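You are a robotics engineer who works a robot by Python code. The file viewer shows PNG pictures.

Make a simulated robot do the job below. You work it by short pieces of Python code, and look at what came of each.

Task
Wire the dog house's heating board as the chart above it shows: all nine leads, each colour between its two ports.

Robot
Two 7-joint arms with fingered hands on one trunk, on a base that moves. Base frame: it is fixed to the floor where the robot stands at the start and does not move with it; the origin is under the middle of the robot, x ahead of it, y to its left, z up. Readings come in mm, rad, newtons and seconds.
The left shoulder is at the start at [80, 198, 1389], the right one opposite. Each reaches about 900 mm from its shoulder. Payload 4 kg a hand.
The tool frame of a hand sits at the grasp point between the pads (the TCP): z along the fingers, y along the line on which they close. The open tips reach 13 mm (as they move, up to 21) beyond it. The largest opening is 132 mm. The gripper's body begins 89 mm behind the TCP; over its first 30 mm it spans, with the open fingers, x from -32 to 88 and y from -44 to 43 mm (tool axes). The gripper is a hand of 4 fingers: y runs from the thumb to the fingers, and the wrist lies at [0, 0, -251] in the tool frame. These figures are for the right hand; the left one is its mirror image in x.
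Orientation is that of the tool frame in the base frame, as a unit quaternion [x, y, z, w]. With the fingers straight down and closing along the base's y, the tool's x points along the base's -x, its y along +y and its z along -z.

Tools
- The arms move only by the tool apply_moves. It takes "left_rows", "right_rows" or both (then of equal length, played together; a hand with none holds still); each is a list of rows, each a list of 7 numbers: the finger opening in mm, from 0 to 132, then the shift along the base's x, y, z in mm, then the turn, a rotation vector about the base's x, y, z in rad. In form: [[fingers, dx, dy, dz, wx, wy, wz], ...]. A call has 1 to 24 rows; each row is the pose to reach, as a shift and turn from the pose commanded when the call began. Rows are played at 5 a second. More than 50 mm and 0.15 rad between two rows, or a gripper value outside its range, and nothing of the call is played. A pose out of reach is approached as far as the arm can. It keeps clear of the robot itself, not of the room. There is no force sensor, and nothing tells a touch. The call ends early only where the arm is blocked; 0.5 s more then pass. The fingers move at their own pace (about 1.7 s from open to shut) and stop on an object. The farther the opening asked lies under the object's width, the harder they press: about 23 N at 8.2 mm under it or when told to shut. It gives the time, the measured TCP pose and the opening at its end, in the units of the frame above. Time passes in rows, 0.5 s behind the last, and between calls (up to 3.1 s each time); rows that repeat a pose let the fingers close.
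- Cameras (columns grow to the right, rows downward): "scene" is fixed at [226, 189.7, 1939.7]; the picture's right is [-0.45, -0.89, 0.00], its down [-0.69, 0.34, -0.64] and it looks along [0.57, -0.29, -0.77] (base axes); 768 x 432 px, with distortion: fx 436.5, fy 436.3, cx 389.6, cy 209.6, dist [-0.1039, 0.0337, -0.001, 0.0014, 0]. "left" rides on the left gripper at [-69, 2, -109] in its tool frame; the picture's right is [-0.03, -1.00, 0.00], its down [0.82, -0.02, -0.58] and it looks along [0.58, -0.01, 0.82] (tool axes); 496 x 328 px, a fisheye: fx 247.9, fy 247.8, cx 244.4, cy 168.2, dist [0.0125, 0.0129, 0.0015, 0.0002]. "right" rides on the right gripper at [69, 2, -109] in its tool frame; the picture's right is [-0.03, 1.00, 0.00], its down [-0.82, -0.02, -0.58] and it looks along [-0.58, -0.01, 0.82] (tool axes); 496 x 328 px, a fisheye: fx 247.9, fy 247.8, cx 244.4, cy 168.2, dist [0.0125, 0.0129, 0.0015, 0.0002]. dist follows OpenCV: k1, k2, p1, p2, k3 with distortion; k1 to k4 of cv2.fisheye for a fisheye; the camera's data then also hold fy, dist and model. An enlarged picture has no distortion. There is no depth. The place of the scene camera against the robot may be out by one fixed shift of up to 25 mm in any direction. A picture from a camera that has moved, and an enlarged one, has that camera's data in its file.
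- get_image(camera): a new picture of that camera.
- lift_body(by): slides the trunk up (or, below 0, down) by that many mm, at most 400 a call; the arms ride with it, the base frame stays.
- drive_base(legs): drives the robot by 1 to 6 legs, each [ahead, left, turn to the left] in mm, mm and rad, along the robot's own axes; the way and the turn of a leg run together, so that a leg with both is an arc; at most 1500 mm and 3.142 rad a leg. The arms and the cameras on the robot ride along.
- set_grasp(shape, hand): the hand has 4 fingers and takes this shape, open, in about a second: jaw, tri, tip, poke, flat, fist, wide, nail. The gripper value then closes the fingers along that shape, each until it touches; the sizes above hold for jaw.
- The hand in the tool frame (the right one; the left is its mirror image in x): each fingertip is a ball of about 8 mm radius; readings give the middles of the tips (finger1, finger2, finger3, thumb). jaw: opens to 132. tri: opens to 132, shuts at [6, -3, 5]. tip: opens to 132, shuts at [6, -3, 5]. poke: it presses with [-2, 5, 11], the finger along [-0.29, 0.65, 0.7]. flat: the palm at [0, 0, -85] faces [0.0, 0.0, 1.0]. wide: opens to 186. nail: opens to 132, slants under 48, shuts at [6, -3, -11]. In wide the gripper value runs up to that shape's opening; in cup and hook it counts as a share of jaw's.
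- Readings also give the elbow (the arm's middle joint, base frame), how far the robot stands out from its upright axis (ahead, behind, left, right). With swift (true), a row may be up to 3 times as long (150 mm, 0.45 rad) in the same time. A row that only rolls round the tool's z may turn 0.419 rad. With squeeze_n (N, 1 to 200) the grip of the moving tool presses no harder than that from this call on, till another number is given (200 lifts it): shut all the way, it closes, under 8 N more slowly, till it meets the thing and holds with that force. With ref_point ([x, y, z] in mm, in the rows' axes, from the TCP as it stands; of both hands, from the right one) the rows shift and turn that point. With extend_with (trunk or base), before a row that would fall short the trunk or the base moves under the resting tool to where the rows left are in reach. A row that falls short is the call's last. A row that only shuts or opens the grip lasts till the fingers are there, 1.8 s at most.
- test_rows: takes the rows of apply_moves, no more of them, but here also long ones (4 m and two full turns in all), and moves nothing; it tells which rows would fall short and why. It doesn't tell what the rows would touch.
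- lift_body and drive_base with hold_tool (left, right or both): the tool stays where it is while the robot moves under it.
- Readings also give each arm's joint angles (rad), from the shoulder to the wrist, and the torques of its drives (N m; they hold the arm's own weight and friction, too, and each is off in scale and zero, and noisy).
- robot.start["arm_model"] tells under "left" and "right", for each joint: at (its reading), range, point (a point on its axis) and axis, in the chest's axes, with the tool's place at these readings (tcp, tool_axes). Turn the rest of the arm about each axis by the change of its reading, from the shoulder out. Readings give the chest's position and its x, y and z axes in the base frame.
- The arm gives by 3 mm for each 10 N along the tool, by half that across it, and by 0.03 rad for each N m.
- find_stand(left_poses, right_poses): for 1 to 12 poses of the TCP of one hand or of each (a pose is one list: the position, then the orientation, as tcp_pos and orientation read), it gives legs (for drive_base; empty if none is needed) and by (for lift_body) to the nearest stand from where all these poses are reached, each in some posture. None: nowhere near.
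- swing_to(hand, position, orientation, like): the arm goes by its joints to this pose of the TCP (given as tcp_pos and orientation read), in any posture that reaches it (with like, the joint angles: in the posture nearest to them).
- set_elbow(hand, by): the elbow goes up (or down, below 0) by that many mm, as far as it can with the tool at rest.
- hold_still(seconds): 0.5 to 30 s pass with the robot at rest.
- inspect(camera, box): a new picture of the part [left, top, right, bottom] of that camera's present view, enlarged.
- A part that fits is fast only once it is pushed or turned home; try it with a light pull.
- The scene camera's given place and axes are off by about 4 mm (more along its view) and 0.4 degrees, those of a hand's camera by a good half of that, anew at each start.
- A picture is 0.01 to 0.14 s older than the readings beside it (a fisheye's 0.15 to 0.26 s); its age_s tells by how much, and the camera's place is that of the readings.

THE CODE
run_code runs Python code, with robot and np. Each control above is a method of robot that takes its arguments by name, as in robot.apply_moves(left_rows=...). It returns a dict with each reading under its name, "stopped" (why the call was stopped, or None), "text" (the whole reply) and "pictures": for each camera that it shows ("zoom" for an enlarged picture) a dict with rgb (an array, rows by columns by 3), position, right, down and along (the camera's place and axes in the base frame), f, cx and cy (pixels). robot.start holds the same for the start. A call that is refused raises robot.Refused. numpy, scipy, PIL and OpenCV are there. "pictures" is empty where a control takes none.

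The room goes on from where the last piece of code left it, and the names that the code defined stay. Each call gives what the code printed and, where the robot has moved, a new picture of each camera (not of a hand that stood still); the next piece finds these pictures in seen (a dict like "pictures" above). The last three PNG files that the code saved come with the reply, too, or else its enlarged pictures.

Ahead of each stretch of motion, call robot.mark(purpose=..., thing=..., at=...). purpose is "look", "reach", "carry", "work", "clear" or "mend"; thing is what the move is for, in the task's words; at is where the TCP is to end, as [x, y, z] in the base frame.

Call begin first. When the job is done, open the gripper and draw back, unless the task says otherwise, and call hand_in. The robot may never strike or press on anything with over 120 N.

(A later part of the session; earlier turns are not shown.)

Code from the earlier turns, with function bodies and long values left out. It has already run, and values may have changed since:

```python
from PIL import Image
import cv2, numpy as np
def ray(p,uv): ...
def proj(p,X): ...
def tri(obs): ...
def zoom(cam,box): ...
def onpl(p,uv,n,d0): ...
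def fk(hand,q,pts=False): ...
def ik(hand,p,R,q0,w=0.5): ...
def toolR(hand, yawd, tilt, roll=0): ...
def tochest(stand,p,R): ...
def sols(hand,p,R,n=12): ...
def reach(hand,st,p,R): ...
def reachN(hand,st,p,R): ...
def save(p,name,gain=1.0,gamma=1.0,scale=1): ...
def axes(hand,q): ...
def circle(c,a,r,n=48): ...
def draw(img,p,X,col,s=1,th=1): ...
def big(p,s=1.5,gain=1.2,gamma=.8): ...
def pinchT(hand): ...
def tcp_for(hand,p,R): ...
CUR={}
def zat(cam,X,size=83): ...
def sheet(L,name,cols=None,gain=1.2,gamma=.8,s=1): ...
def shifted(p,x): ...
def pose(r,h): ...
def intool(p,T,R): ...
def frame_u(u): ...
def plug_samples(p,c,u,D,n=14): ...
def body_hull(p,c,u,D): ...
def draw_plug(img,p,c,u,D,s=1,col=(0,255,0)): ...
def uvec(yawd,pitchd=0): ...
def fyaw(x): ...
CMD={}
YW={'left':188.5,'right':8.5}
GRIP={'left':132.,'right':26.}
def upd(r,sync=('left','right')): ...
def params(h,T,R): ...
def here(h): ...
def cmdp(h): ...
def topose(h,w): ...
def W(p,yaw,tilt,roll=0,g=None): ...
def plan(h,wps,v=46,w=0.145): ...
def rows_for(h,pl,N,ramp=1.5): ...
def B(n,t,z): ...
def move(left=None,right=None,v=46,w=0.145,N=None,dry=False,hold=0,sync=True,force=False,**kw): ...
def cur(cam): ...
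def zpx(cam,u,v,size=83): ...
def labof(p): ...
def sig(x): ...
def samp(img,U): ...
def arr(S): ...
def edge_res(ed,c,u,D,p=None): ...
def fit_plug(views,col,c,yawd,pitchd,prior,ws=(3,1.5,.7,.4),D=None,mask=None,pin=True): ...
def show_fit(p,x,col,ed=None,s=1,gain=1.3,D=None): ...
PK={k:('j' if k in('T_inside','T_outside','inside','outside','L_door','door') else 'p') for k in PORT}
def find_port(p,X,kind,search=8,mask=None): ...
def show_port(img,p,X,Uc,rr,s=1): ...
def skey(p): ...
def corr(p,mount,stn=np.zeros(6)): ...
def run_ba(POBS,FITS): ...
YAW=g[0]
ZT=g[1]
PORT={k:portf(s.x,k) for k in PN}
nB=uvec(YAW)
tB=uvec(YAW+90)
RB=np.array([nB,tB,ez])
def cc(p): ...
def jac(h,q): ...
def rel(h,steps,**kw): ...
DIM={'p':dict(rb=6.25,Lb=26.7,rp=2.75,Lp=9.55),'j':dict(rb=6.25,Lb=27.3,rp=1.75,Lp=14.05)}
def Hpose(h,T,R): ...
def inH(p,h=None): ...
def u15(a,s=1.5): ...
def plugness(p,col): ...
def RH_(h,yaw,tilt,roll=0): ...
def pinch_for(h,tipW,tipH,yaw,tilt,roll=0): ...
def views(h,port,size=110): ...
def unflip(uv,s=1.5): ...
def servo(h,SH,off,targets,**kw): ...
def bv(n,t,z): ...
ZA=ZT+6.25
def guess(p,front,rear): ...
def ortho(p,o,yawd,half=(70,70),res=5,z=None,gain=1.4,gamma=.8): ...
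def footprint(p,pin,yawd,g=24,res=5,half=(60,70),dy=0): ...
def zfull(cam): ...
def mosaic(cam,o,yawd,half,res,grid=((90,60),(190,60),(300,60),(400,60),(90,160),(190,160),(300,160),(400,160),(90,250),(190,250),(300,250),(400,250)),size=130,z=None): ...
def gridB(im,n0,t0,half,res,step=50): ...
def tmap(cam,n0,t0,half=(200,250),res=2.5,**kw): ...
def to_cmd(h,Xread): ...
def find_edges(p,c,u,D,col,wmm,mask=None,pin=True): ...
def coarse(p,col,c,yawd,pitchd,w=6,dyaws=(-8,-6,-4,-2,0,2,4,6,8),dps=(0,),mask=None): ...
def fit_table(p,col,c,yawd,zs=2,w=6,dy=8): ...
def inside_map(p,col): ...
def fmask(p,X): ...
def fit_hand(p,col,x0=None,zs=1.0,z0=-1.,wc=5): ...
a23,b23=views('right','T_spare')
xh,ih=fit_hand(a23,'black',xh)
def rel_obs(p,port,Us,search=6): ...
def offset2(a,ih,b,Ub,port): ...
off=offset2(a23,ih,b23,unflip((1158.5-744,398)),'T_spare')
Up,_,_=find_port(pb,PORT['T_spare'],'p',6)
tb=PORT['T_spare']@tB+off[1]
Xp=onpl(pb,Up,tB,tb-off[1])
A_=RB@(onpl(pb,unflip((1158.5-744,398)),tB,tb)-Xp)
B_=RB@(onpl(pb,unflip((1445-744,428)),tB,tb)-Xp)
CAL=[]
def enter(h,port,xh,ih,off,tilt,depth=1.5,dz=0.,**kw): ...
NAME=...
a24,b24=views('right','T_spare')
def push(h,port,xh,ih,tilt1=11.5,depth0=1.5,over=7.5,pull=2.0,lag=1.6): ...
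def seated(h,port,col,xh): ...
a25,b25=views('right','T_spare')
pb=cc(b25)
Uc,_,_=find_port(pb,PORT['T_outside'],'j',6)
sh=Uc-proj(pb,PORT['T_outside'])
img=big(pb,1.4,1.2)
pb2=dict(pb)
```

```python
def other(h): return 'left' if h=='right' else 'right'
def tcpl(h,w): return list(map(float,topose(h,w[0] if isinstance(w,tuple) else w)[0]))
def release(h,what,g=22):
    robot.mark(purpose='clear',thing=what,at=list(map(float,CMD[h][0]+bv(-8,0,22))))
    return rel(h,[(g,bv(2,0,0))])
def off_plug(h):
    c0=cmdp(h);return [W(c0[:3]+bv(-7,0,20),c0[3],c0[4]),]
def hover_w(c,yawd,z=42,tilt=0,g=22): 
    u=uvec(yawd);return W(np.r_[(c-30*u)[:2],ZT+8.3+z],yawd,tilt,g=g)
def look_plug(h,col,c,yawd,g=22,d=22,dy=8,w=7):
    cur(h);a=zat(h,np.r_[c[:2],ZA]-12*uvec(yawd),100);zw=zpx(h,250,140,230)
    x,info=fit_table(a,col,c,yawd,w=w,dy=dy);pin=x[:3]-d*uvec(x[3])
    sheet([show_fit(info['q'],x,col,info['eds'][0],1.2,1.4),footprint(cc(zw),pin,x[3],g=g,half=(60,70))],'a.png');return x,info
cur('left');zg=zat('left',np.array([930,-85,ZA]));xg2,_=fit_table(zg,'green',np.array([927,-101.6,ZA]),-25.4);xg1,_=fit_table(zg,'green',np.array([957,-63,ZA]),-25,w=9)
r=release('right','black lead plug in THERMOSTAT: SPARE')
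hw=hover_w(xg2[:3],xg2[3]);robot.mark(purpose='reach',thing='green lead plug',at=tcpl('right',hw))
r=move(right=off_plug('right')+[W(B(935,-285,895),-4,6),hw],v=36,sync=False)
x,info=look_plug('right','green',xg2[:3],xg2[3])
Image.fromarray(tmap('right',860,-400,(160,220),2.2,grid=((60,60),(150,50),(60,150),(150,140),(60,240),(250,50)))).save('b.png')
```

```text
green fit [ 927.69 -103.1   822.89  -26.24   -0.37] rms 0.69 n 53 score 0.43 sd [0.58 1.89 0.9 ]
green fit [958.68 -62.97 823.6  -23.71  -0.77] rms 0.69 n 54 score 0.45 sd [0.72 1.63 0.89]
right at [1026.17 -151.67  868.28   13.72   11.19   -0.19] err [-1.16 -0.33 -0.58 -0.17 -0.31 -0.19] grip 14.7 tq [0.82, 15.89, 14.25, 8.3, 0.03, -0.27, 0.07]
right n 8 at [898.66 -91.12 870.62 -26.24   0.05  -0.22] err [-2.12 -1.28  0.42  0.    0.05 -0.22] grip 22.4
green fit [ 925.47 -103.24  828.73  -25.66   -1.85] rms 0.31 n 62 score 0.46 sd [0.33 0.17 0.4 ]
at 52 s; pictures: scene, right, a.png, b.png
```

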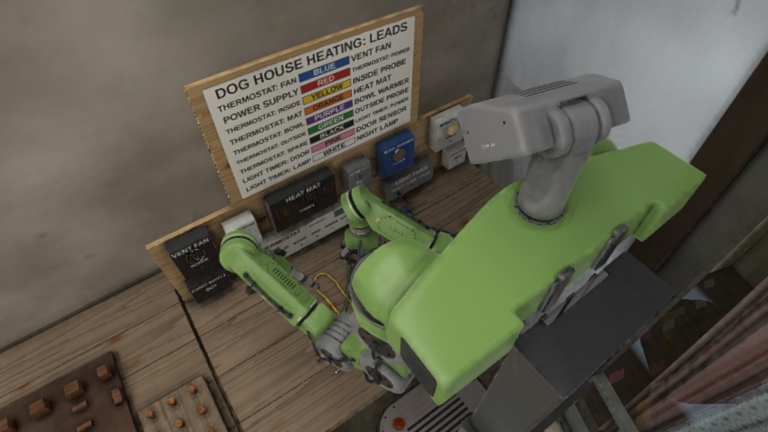

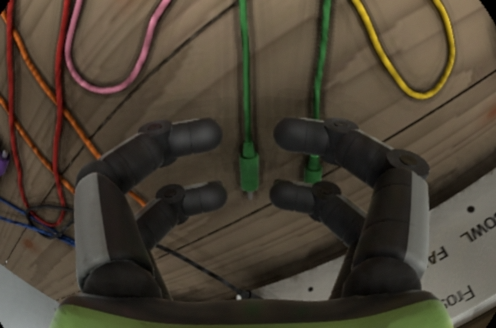

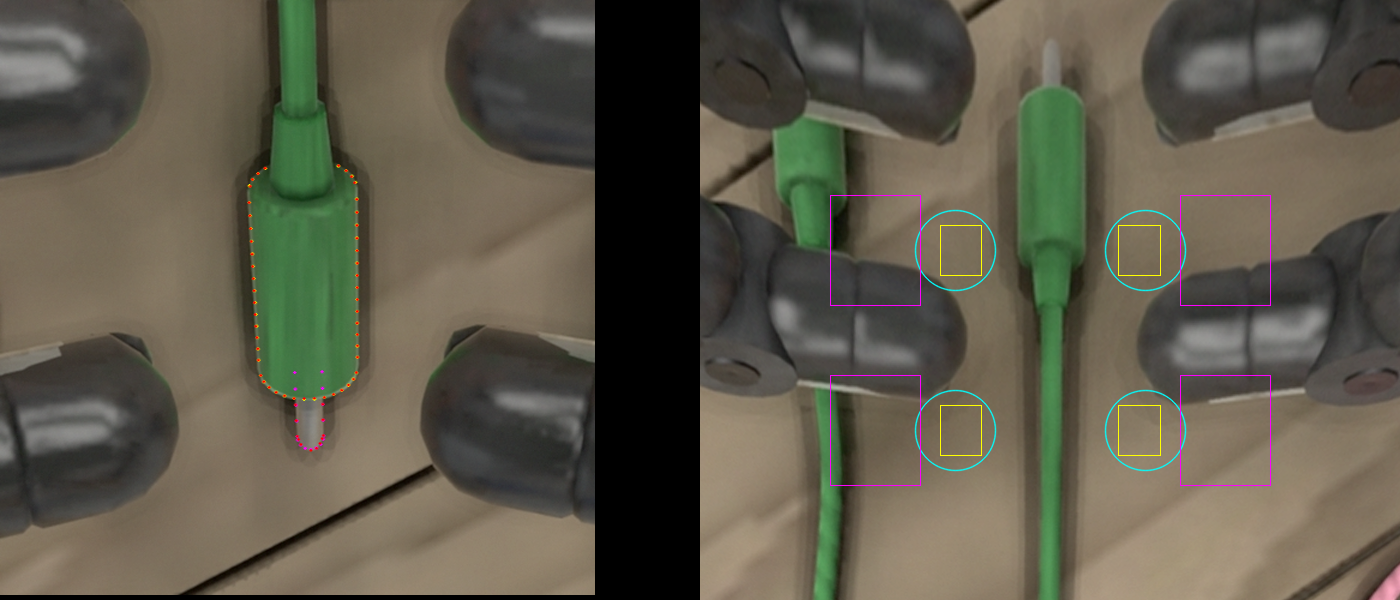

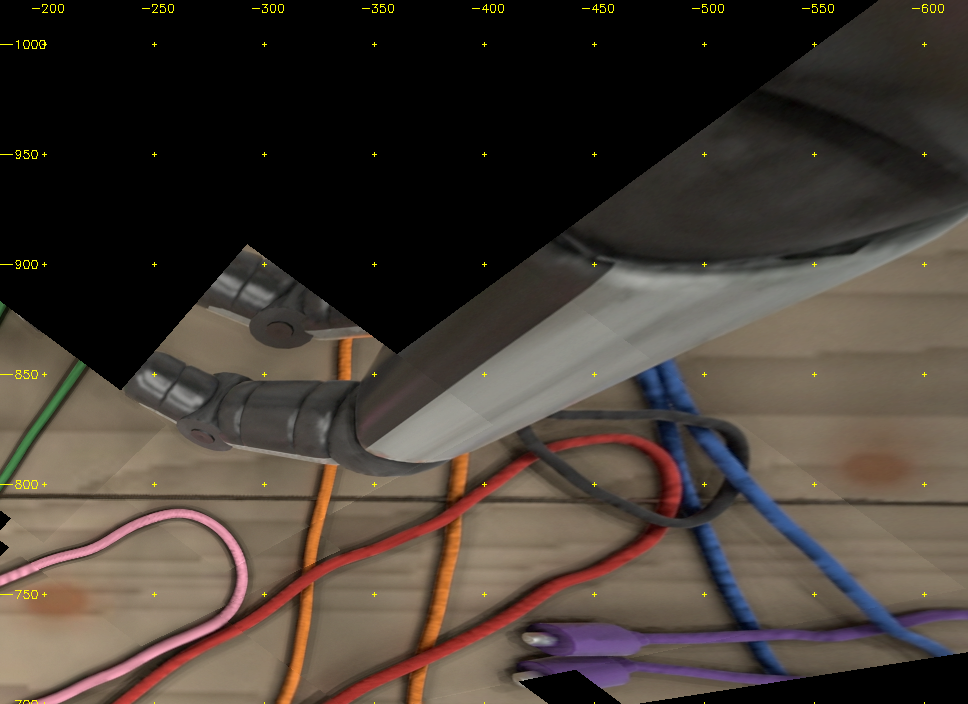

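```python
ZA=827.0
def release(h,what,g=22):
    robot.mark(purpose='clear',thing=what,at=list(map(float,CMD[h][0]+bv(-8,0,22))))
    return rel(h,[(GRIP[h],bv(2,0,0)),(g,bv(2,0,0))])
def on_z(x,info,z=None):
    o=info['q']['position'];return o+(x[:3]-o)*((z or ZA)-o[2])/(x[2]-o[2])
def grab(h,x,info,what,d=23,dyaw=0,roll=0,zc=828.3,g=22,lift=30,dside=0,sq=12,gc=0,tilt=0):
    c=on_z(x,info);u=uvec(x[3]);e=here(h)-cmdp(h);pc=c-d*u+dside*uvec(x[3]+90)-e[:3];pc[2]=zc;yw=x[3]+dyaw-e[3];yw+=360*np.round((YW[h]-yw)/360)
    robot.mark(purpose='reach',thing=what,at=tcpl(h,np.r_[pc,yw,tilt,roll]))
    c0=cmdp(h);D=pc-c0[:3];A=np.array([yw,tilt,roll])-c0[3:];n=max(2,int(np.ceil((-D[2]-14)/16)))
    st=[(g,np.r_[D[:2]*min(1,(i+1)/n*1.15),(D[2]+14)*(i+1)/n],A*min(1,(i+1)/n*1.15)) for i in range(n)]+[(g,D+[0,0,5],A),(g,D,A),(g,D,A),(gc,D,A),(gc,D,A)]
    st+=[(gc,D+[0,0,z],A) for z in(5,15,30,46) if z<=lift]
    return rel(h,st,squeeze_n=sq)
def look_hand(h,col,x0=None,name='a.png'):
    cur(h);a=zat(h,here(h)[:3]+RH_(h,*here(h)[3:])@[6,0,0],125);xh,ih=fit_hand(a,col,x0);return xh,ih,show_fit(ih['q'],xh,col,ih['eds'][0],1.3,1.4)
r=grab('right',x,info,'green lead plug')
xh,ih,im=look_hand('right','green');sheet([im],'b.png')
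assert abs(xh[3])<10 and abs(xh[4])<12 and 14<xh[0]<26 and ih['rms']<1
def pre_w(h,port,xh,ih,tilt=6,gap=12):
    yw=YAW-xh[3];yw+=360*np.round((PREF.get(h,0)-yw)/360)
    return np.r_[pinch_for(h,PORT[port]+[0,0,1.5]-gap*nB,ih['S'],yw,tilt),yw,tilt,0]
PREF={'right':0,'left':360}
pw=pre_w('right','T_outside',xh,ih)
robot.mark(purpose='carry',thing='green lead plug to THERMOSTAT: OUTSIDE',at=tcpl('right',pw))
r=move(right=[W(pw[:3]+bv(-40,4,4),pw[3]-10,4),W(pw[:3]+bv(-12,0,1),pw[3],6),(pw,None)],v=30,sync=False)
a,b=views('right','T_outside');xh,ih=fit_hand(a,'green',xh)
sheet([show_fit(ih['q'],xh,'green',ih['eds'][0],1.5,1.4),big(b,1.5,1.2)[::-1,::-1]],'a.png')
```

```text
right at [907.22 -93.74 858.17 -25.88  -0.09  -0.14] err [-0.91 -1.11 -0.13 -0.22 -0.09 -0.14] grip 2.1 tq [1.62, 15.63, 14.27, 7.65, -0.04, -0.06, 0.0]
green in hand [22.19  0.78 -1.04  2.36  0.8 ] sd [0.51 0.05 0.4  0.31 0.87] rms 0.31 n 33 b [ 0.   -0.13 -1.35] S [34.47  1.29 -0.87]
right n 6 at [ 989.87 -102.3   863.58    6.77    5.85   -0.12] err [-1.74 -1.21  0.45  0.13 -0.15 -0.12] grip 2.2
green in hand [21.02 -0.44 -2.76  2.27 -0.04] sd [0.48 0.05 0.39 0.2  0.72] rms 0.58 n 39 b [ 0.   -1.27 -2.74] S [33.31  0.05 -2.77]
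at 58 s; pictures: scene, right, b.png, a.png
```

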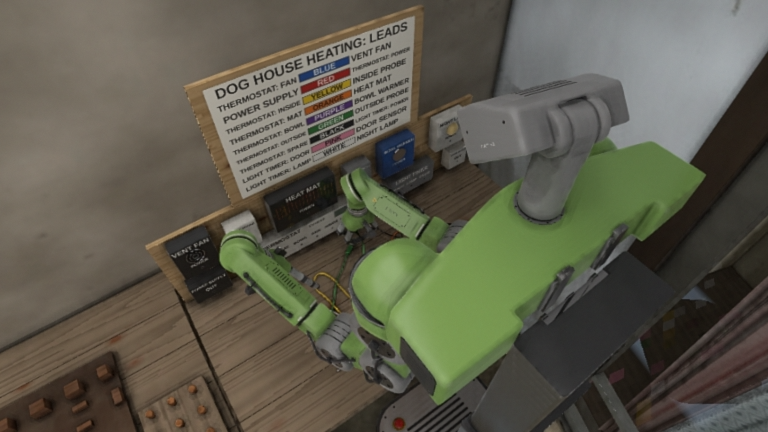

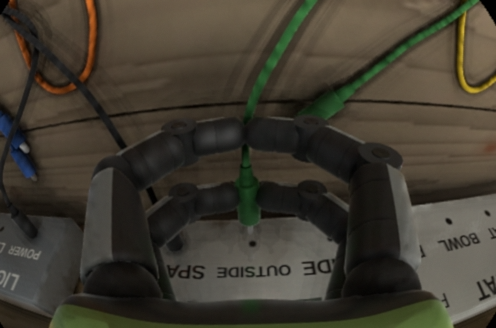

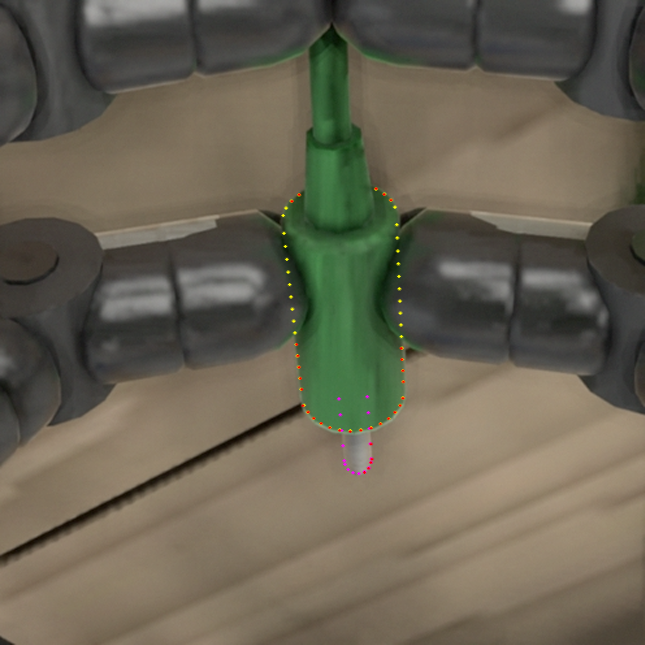

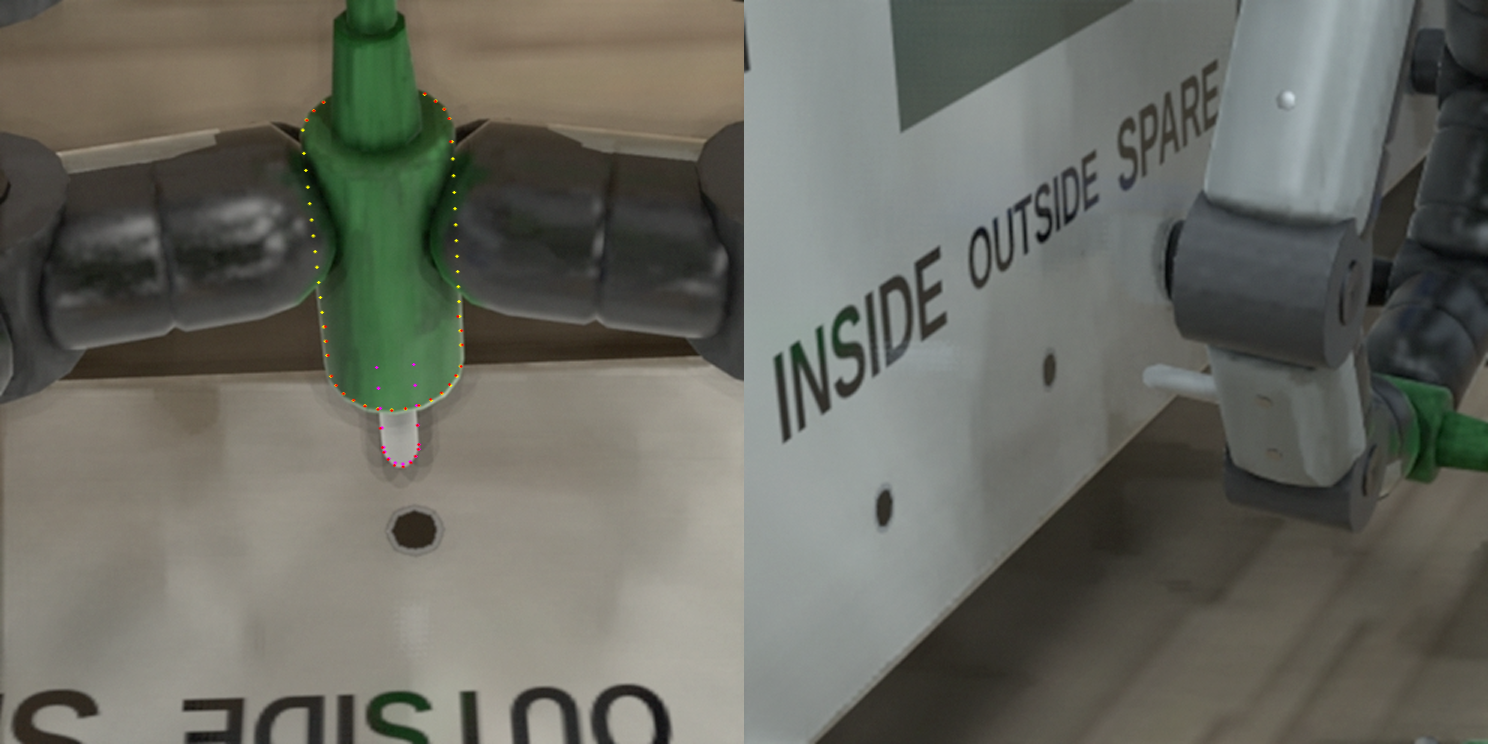

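```python
off=offset2(a,ih,b,unflip((1157-744,376.5)),'T_outside');CAL.append(('right','T_outside',a,b,xh,ih['S'],off))
r=enter('right','T_outside',xh,ih,off,5.5,depth=2.5)
a,b=views('right','T_outside')
sheet([big(a,1.3,1.4),big(b,1.3,1.2)[::-1,::-1]],'a.png')
```

```text
own port r 2.23 e 0.040 cam shift [ 0.    1.39 -0.06] mono [-14.91  -0.65  -0.21]
side port r 2.17 e 0.063 cam shift [-0.18 -0.47  1.13] two views [-15.32  -0.64   0.16] [0.07, 0.07]
right at [1006.82  -98.91  862.77    6.53    5.15   -0.29] err [-2.28 -1.18 -0.49 -0.2  -0.35 -0.29] grip 2.2 tq [1.98, 19.2, 16.26, 9.2, -0.32, -0.82, 0.0]
at 59 s; pictures: scene, right, a.png
```

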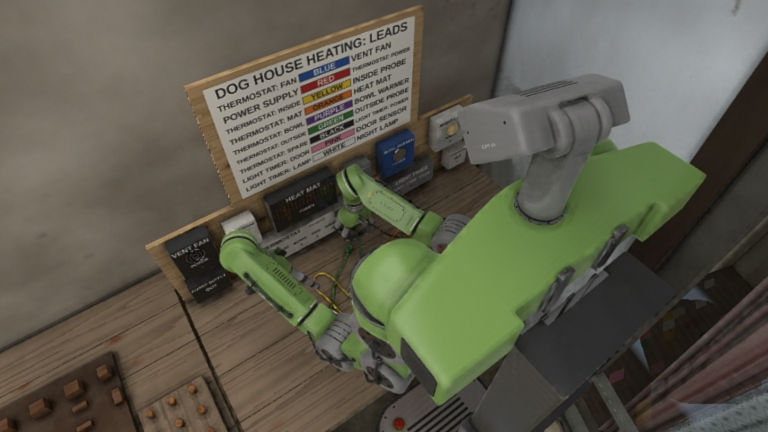

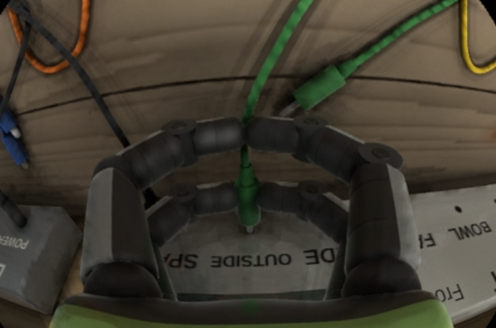

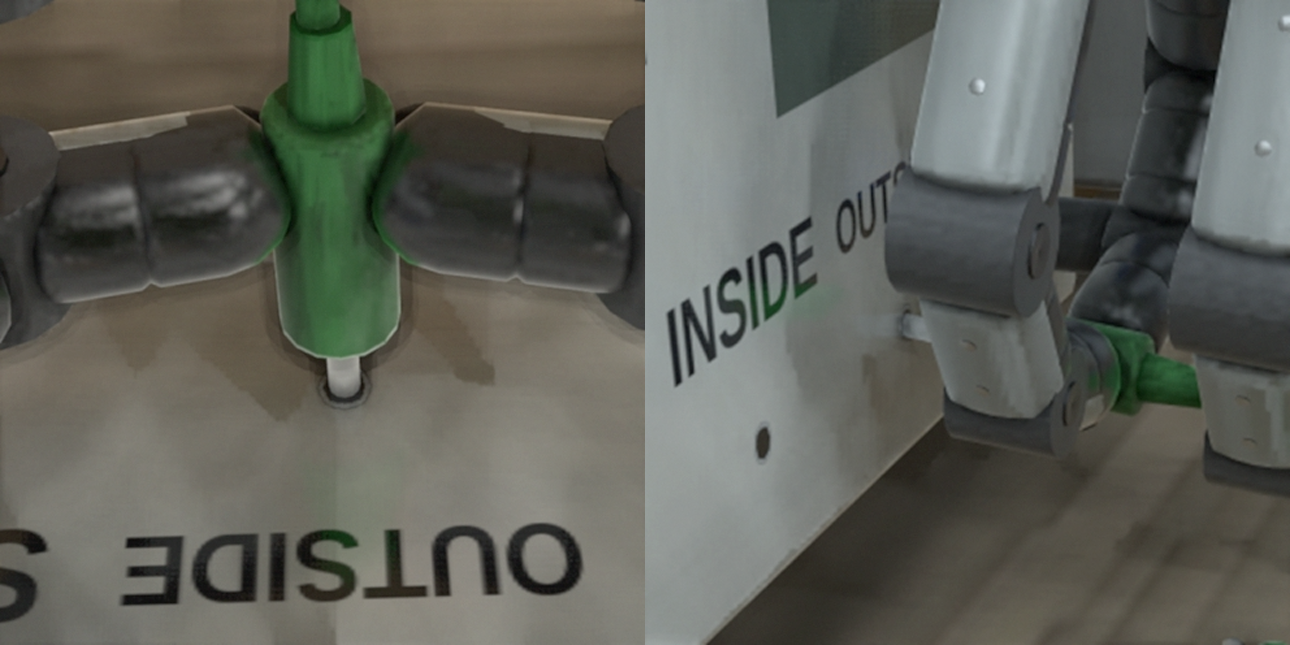

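```python
def check_seat(h,port,col,ref=None,side=True):
    a,b=views(h,port);ims=[big(a,1.3,1.4)]
    pb=cc(b);sh=np.zeros(2)
    if ref:
        Uc,_,_=find_port(pb,PORT[ref],PK[ref],6);sh=Uc-proj(pb,PORT[ref])
    elif 'sideshift' in SS: pb['position']=pb['position']+SS['sideshift']
    img=big(pb,1.3,1.2);pb['cx']+=sh[0];pb['cy']+=sh[1];draw_plug(img,pb,PORT[port],nB,DIM[PK[port]],1.3,(255,255,0))
    sheet(ims+[img[::-1,::-1]],'a.png');return a,b
SS={}
r=push('right','T_outside',xh,ih,tilt1=10,depth0=2.5)
a,b=check_seat('right','T_outside','green','T_inside')
```

```text
right at [1018.03  -98.    866.83    6.78    9.88   -0.13] err [ 1.22 -1.49  0.39  0.06 -0.12 -0.13] grip 2.2 tq [0.93, 17.29, 13.88, 7.45, -0.02, 0.07, -0.03]
at 62 s; pictures: scene, right, a.png
```

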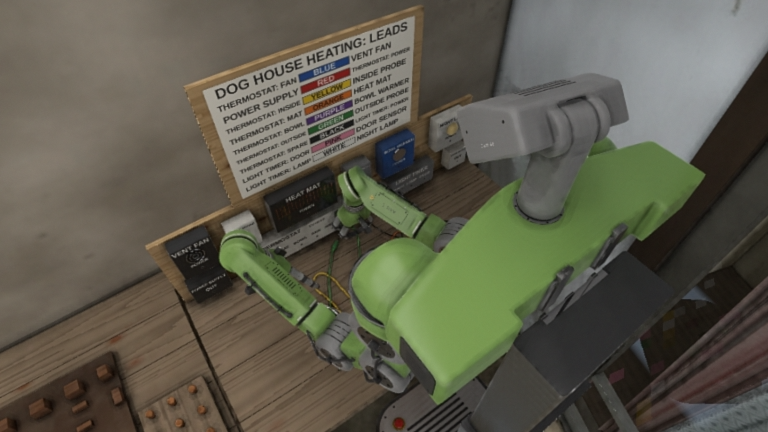

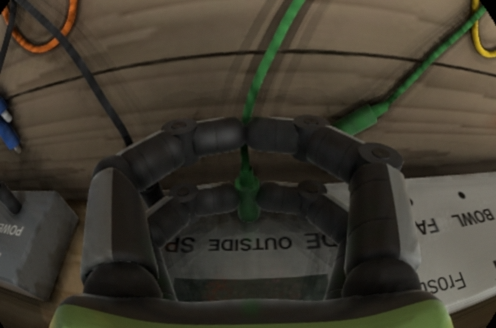

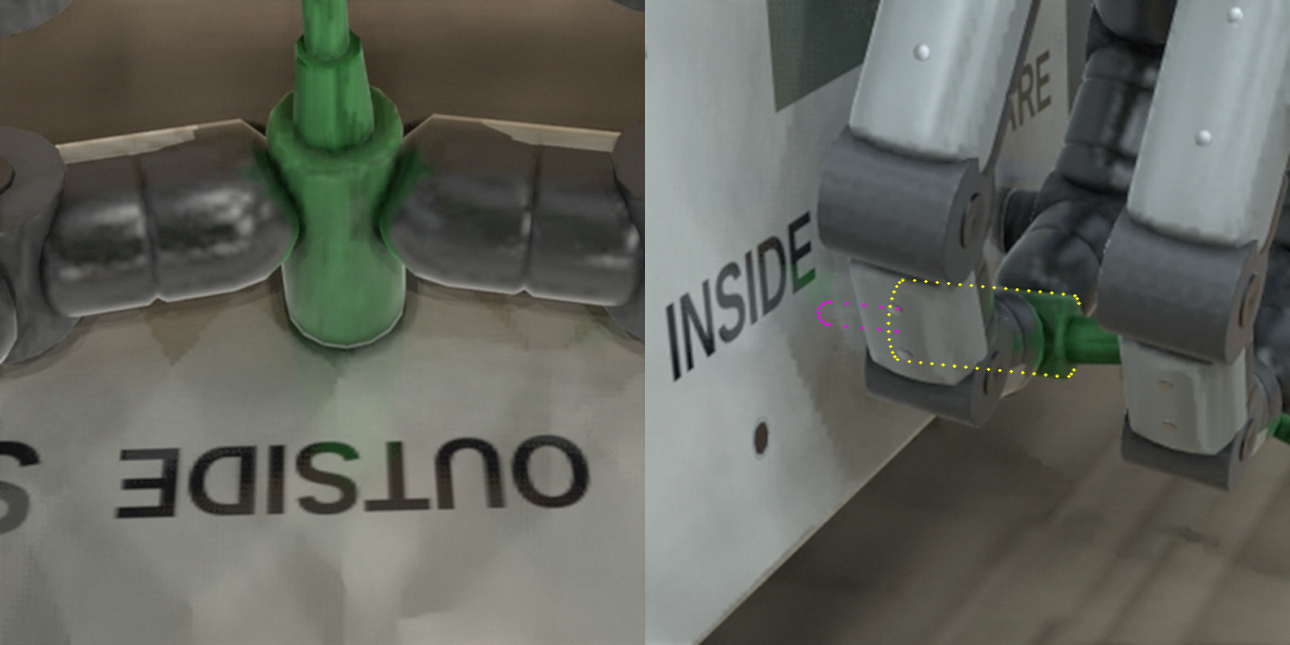

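```python
cur('left');zg=zat('left',np.array([975,-72,ZA]),60);c,yw=guess(cc(CUR['right']),(330,129),(375,111));print(c,yw)
zg=zat('left',c,60);x,info=fit_table(zg,'green',c,yw,zs=1,w=12,dy=14);print(RB@x[:3])
sheet([show_fit(info['q'],x,'green',info['eds'][0],1.3)[::-1,::-1]],'a.png')
```

```text
[998.95 -47.05 827.  ] -55.009640124389804
green fit [999.76 -39.95 825.33 -46.31  -0.45] rms 0.54 n 57 score 0.46 sd [0.63 1.07 0.61]
[ 981.21 -195.79  825.33]
at 62 s; pictures: a.png
```

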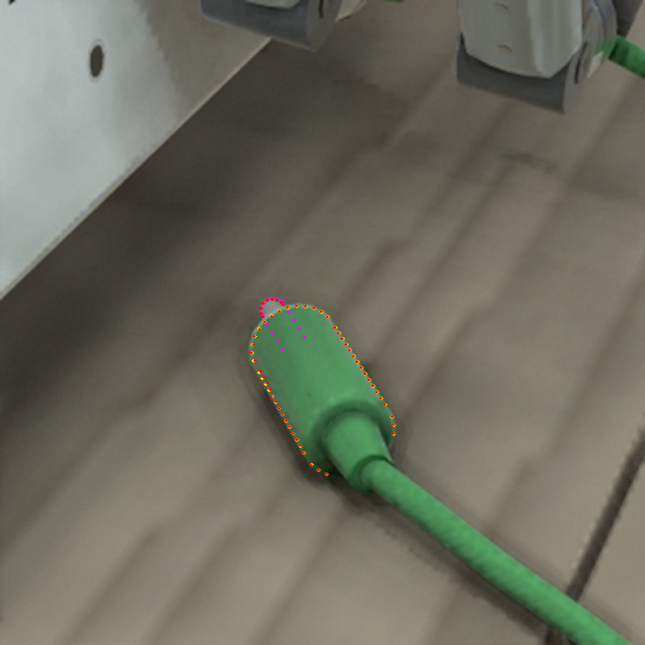

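```python
xg1=x
Image.fromarray(tmap('left',860,-120,(150,190),2.6,grid=((150,60),(250,60),(150,150),(250,150),(60,100),(60,200),(200,220)))).save('a.png')
```

```text
at 62 s; pictures: a.png
```

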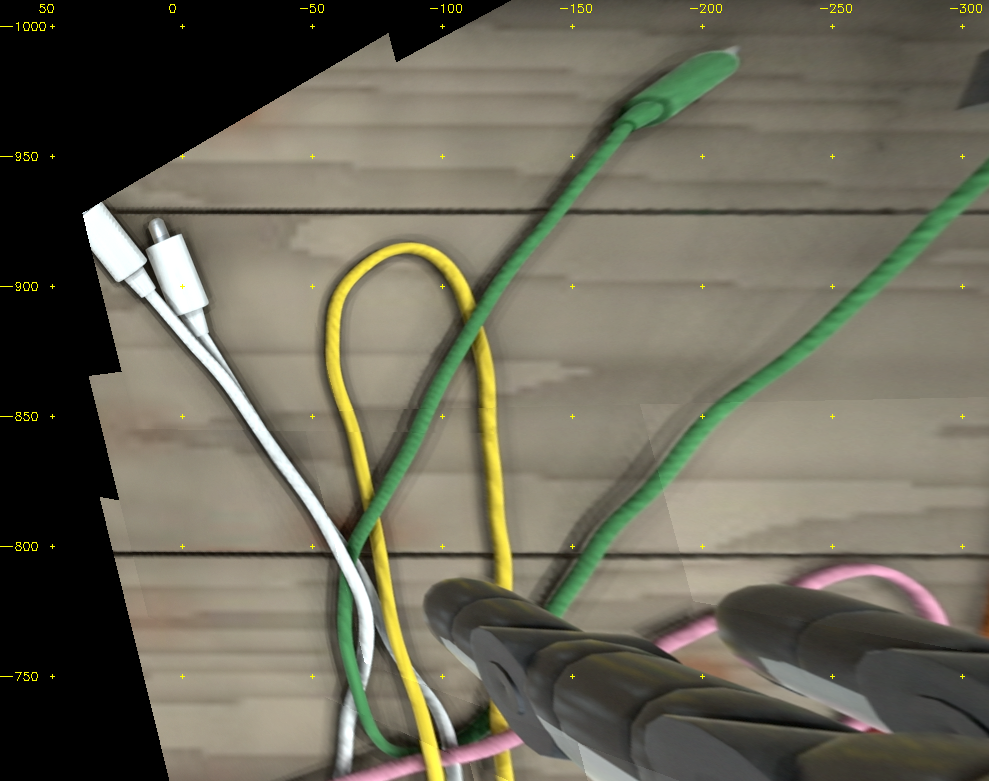

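```python
r=release('right','green lead plug in THERMOSTAT: OUTSIDE')
cp=B(947,-153,ZT+8.3);yc=YAW-41
hw=W(cp+[0,0,42]-6*uvec(yc),yc,0,g=16);robot.mark(purpose='reach',thing='cord of the second green lead plug',at=tcpl('right',hw))
r=move(right=off_plug('right')+[W(B(960,-205,892),-12,7),hw],left=[W(B(897,90,940),291,25)],v=36,sync=False)
cur('right');zw=zpx('right',250,150,200);b=zat('left',PORT['T_outside']-15*nB,30) if cur('left') else None
sheet([footprint(cc(zw),cp,yc,g=16,half=(70,70)),big(b,1.4,1.2)[::-1,::-1]],'a.png')
```

```text
right at [1018.03  -97.3   866.62    6.78    9.87   -0.13] err [-0.75 -1.11  0.19  0.05 -0.13 -0.13] grip 23.0 tq [0.81, 17.75, 14.39, 7.89, -0.02, -0.21, 0.03]
left n 7 at [869.71 229.56 940.96 290.72  24.93   0.09] err [-2.18  0.4   0.96 -0.28 -0.07  0.09] grip 132.0
right n 7 at [953.68  -0.94 870.58 -32.05  -0.08  -0.14] err [-0.5  -1.09  0.38 -0.04 -0.08 -0.14] grip 15.5
at 66 s; pictures: scene, right, left, a.png
```

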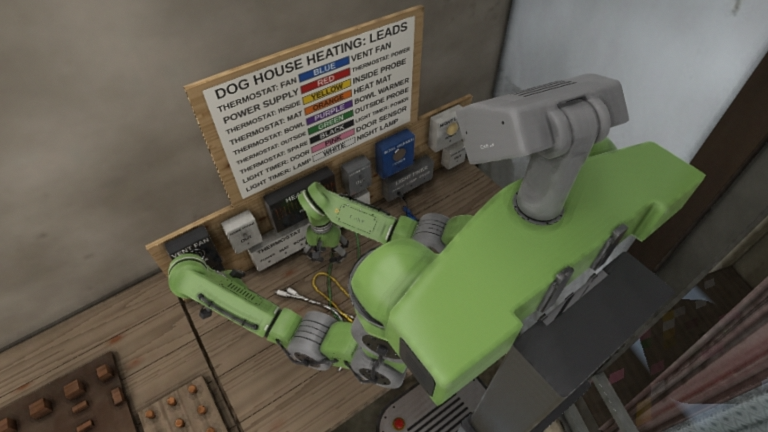

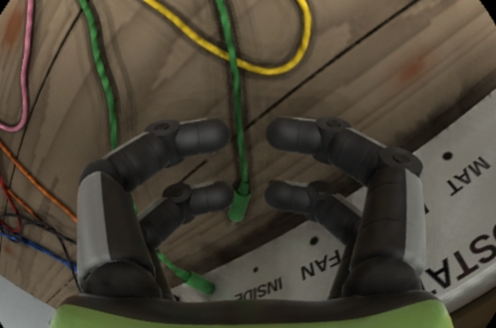

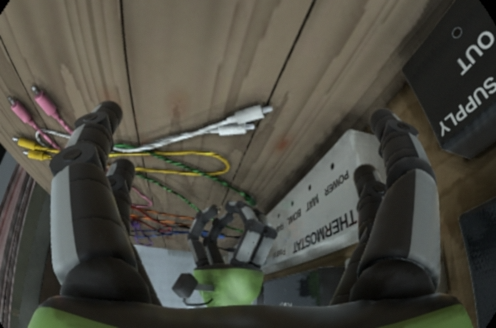

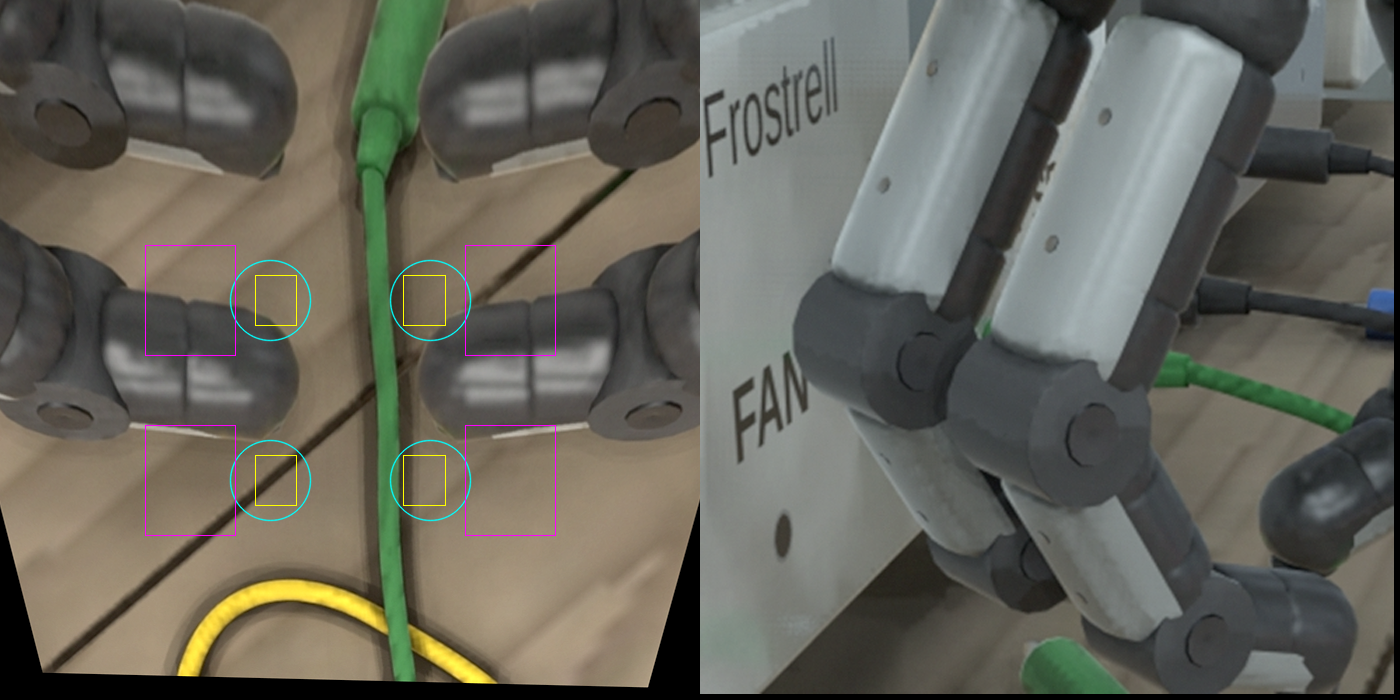

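```python
e=here('right')-cmdp('right');pc=cp-6*uvec(yc+90)-e[:3];pc[2]=828.3;D=pc-cmdp('right')[:3];A=np.array([2.,0,0])
robot.mark(purpose='reach',thing='cord of the second green lead plug',at=tcpl('right',np.r_[pc,yc,0,0]))
r=rel('right',[(16,np.r_[D[:2]*.6,-14],A*.6),(16,np.r_[D[:2],-28],A),(16,D+[0,0,5],A),(16,D,A),(0,D,A),(0,D,A)],squeeze_n=12)
dv=bv(-40,10,0);robot.mark(purpose='work',thing='draw the green plug away from the board',at=tcpl('right',np.r_[pc+dv,yc+10,0,0]))
fw=22*uvec(yc)
r=rel('right',[(0,dv*.15+[0,0,3],[1,0,0]),(0,dv*.45+[0,0,5],[4,0,0]),(0,dv*.8+[0,0,5],[8,0,0]),(0,dv+[0,0,3],[10,0,0]),(22,dv+[0,0,3],[10,0,0]),(22,dv+[0,0,16],[9,0,0]),(22,dv+fw*.6+[0,0,32],[4,0,0]),(22,dv+fw+[0,0,42],[0,0,0])])
cg=pc+dv+55*uvec(yc)
x,info=look_plug('right','green',cg,yc-6,w=14,dy=16);print(RB@x[:3])
```

```text
right at [955.86  -8.1  829.26 -30.27  -0.14   0.08] err [-0.74 -1.07  0.96 -0.27 -0.14  0.08] grip 0.4 tq [0.88, 19.13, 13.19, 6.95, 0.08, -0.12, 0.05]
right at [933.46 -15.98 870.02 -29.8   -0.25   0.05] err [-0.73 -0.91 -0.28  0.21 -0.25  0.05] grip 22.6 tq [0.42, 19.48, 14.64, 7.49, 0.0, 0.01, -0.01]
green fit [960.82 -45.96 827.31 -24.51  -0.05] rms 0.54 n 51 score 0.13 sd [0.38 0.25 0.5 ]
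[ 941.82 -195.64  827.31]
at 71 s; pictures: scene, right, a.png
```

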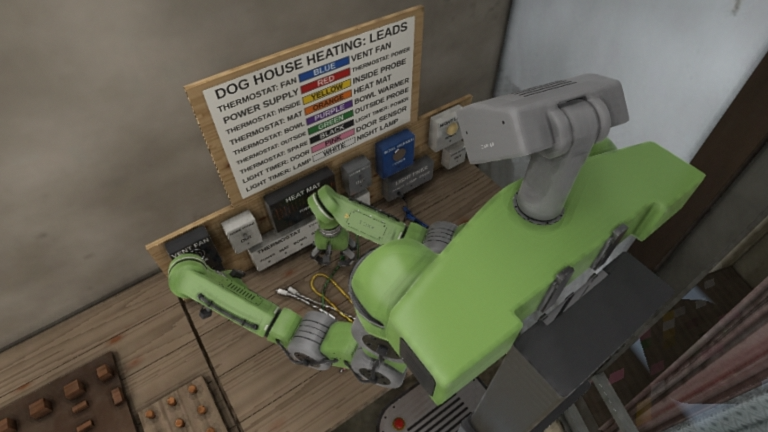

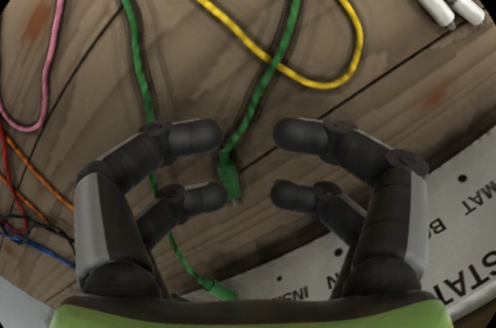

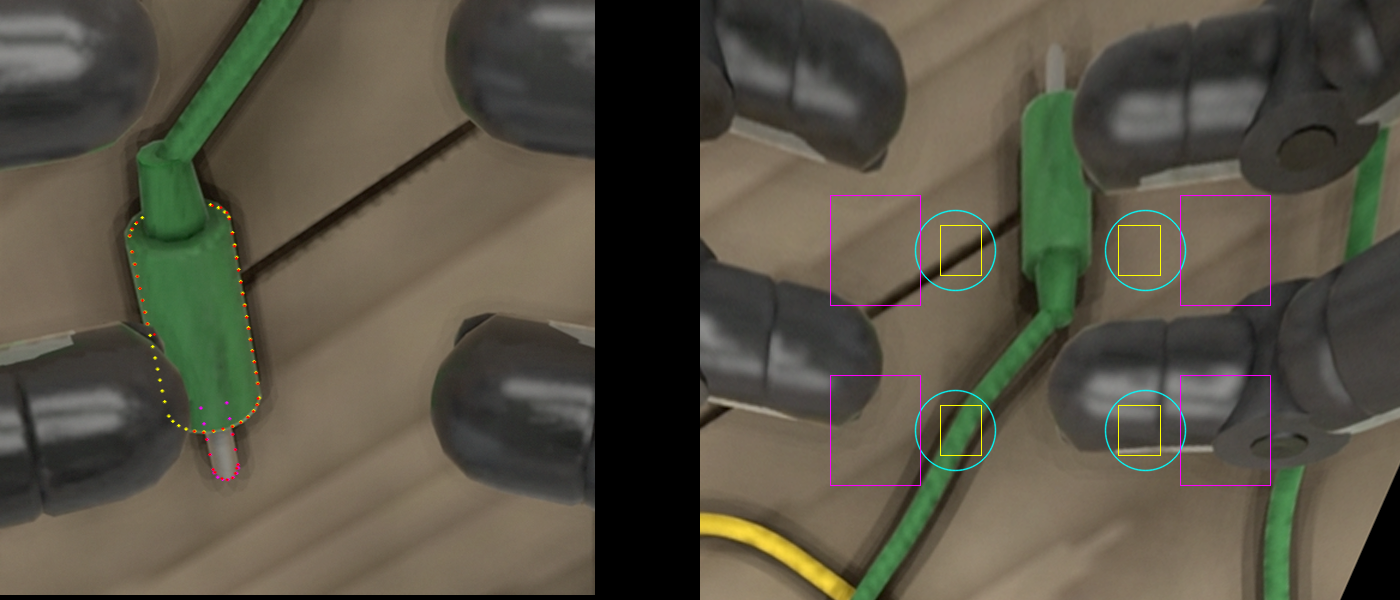

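```python
r=grab('right',x,info,'second green lead plug',dyaw=-3,g=30,lift=46)
xh,ih,im=look_hand('right','green');sheet([im],'b.png')
assert abs(xh[3])<12 and abs(xh[4])<12 and 14<xh[0]<26 and ih['rms']<1
tl=float(np.clip(2-xh[4],2,6));pw=pre_w('right','outside',xh,ih,tilt=tl)
robot.mark(purpose='carry',thing='green lead plug to OUTSIDE PROBE',at=tcpl('right',pw))
r=move(right=[W(B(925,-240,940),-10,2),W(pw[:3]+bv(-20,6,-2),pw[3],tl),(pw,None)],v=36,sync=False)
a,b=views('right','outside');xh,ih=fit_hand(a,'green',xh)
sheet([show_fit(ih['q'],xh,'green',ih['eds'][0],1.5,1.4),big(b,1.5,1.2)[::-1,::-1]],'a.png')
```

```text
right at [940.34 -37.54 873.34 -28.02  -0.19  -0.17] err [-0.5  -1.88 -0.96 -0.29 -0.19 -0.17] grip 2.2 tq [0.26, 18.85, 14.3, 7.52, 0.01, -0.05, 0.02]
green in hand [19.8   2.38 -1.18  4.62  0.6 ] sd [0.44 0.05 0.38 0.22 0.69] rms 0.25 n 38 b [ 0.    0.78 -1.39] S [32.06  3.37 -1.05]
right n 7 at [1004.04 -161.41  986.64    4.24    2.07    0.04] err [ 0.73 -0.75  0.73 -0.13  0.07  0.04] grip 2.2
green in hand [19.33 -0.5  -1.93  4.39  0.13] sd [0.45 0.05 0.38 0.18 0.67] rms 0.50 n 39 b [ 0.   -1.98 -1.97] S [31.6   0.45 -1.9 ]
at 77 s; pictures: scene, right, b.png, a.png
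```

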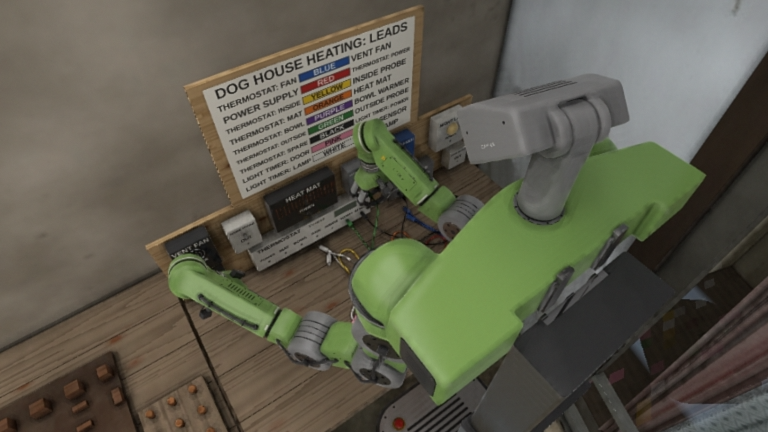

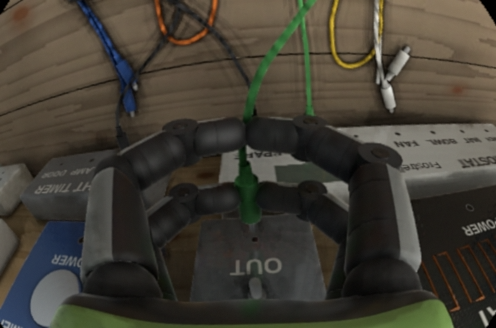

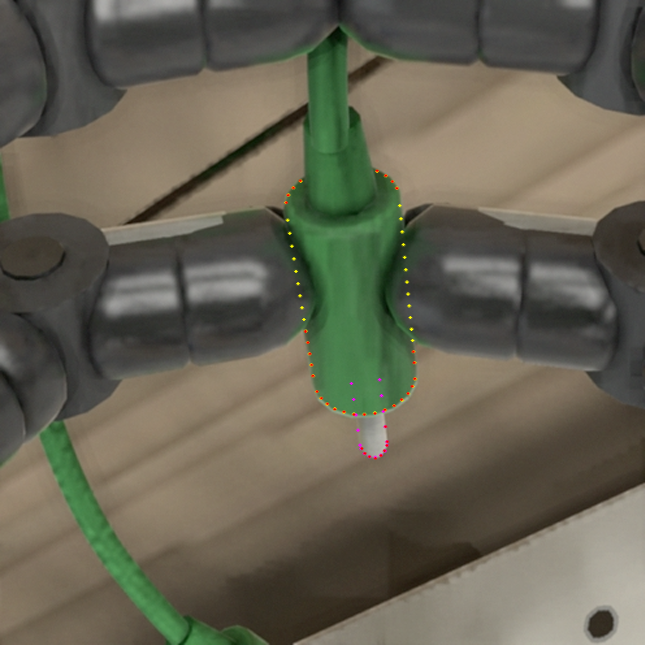

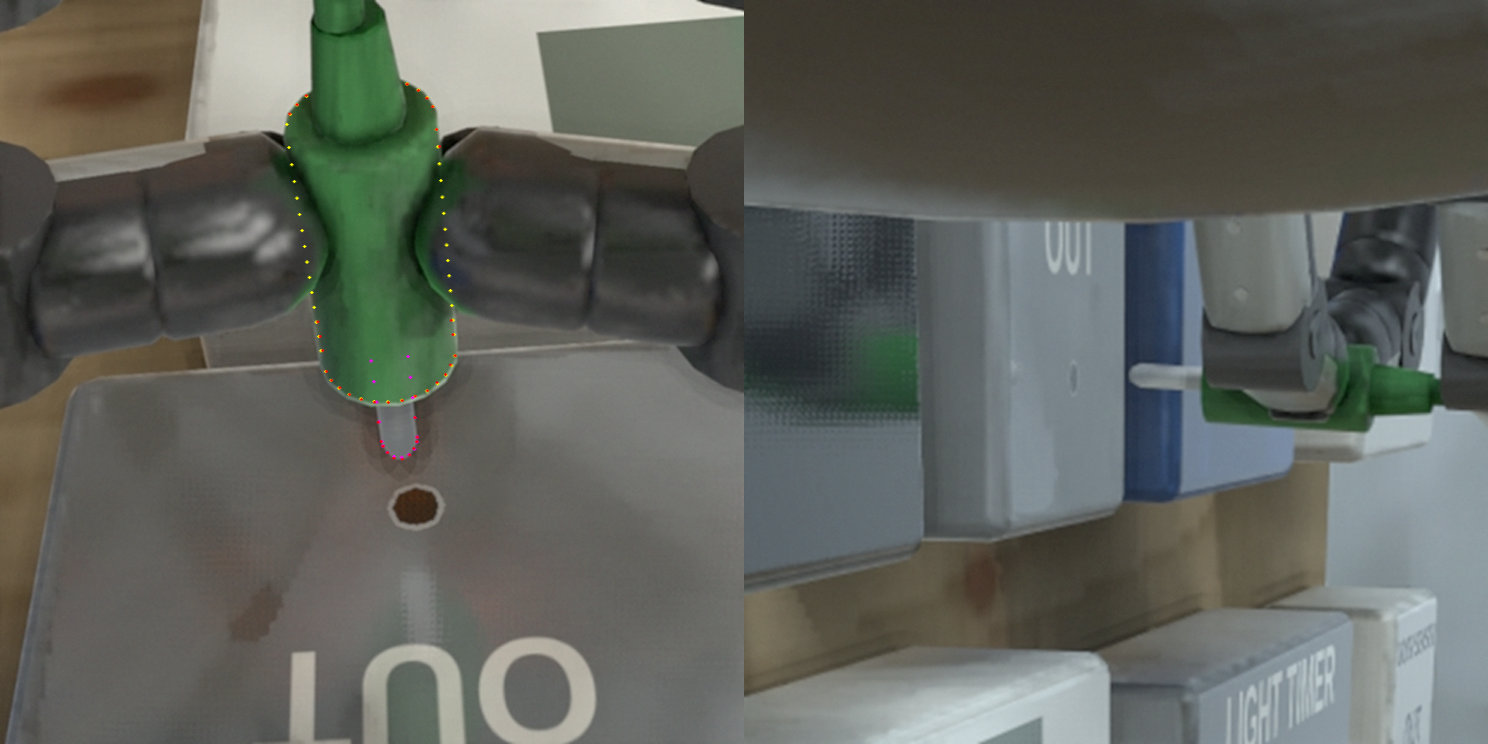

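```python
def offset2(a,ih,b,Ub,port,Upb=None):
    qa,Ua,Upa,rr,e=rel_obs(a,port,proj(ih['q'],ih['S']));h=a['cam']
    Hp,HR=Hpose(h,*pose(a['st'],h));mono=RB@(Hp+HR@ih['S']+(qa['position']-cc(a)['position'])-PORT[port])
    print('own port r %.2f e %.3f'%(rr,e),'cam shift',RB@(qa['position']-cc(a)['position']),'mono',mono)
    if b is None: return mono
    q=cc(b)
    if Upb is not None:
        d=ray(q,Upb);v=PORT[port]-q['position'];q0=dict(q);q0['position']=q['position']+(v-d*(v@d))
        Uf,rr,e=find_port(q0,PORT[port],PK[port],.6)
        if np.linalg.norm(Uf-Upb)<1.5: Upb=Uf
    else: Upb,rr,e=find_port(q,PORT[port],PK[port],6)
    d=ray(q,Upb);v=PORT[port]-q['position'];qb=dict(q);qb['position']=q['position']+(v-d*(v@d));SS['sideshift']=qb['position']-q['position']
    X,err=tri([(qa,Ua),(qb,Ub)]);off=RB@(X-PORT[port])
    print('side port r %.2f e %.3f'%(rr,e),'cam shift',RB@SS['sideshift'],'two views',off,err);CAL.append((h,port,a,b,ih['S'],off,mono));return off
def sv(x,y): return unflip((x-744,y))
off=offset2(a,ih,b,sv(1140,376),'outside',sv(1074,378))
r=enter('right','outside',xh,ih,off,2,depth=2.5)
a,b=views('right','outside')
sheet([big(a,1.3,1.4),big(b,1.3,1.2)[::-1,::-1]],'a.png')
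```

```text
own port r 2.24 e 0.035 cam shift [-0.15  3.13 -0.45] mono [-12.21  -0.68   0.95]
side port r 2.05 e 0.127 cam shift [1.54 0.4  0.96] two views [-11.41  -0.72   0.36] [0.04, 0.04]
right at [1014.87 -158.11  985.61    4.24    1.95    0.04] err [-2.08 -0.21  0.05 -0.36 -0.05  0.04] grip 2.2 tq [1.39, 17.32, 16.06, 7.8, -0.14, -0.32, 0.04]
at 79 s; pictures: scene, right, a.png
```

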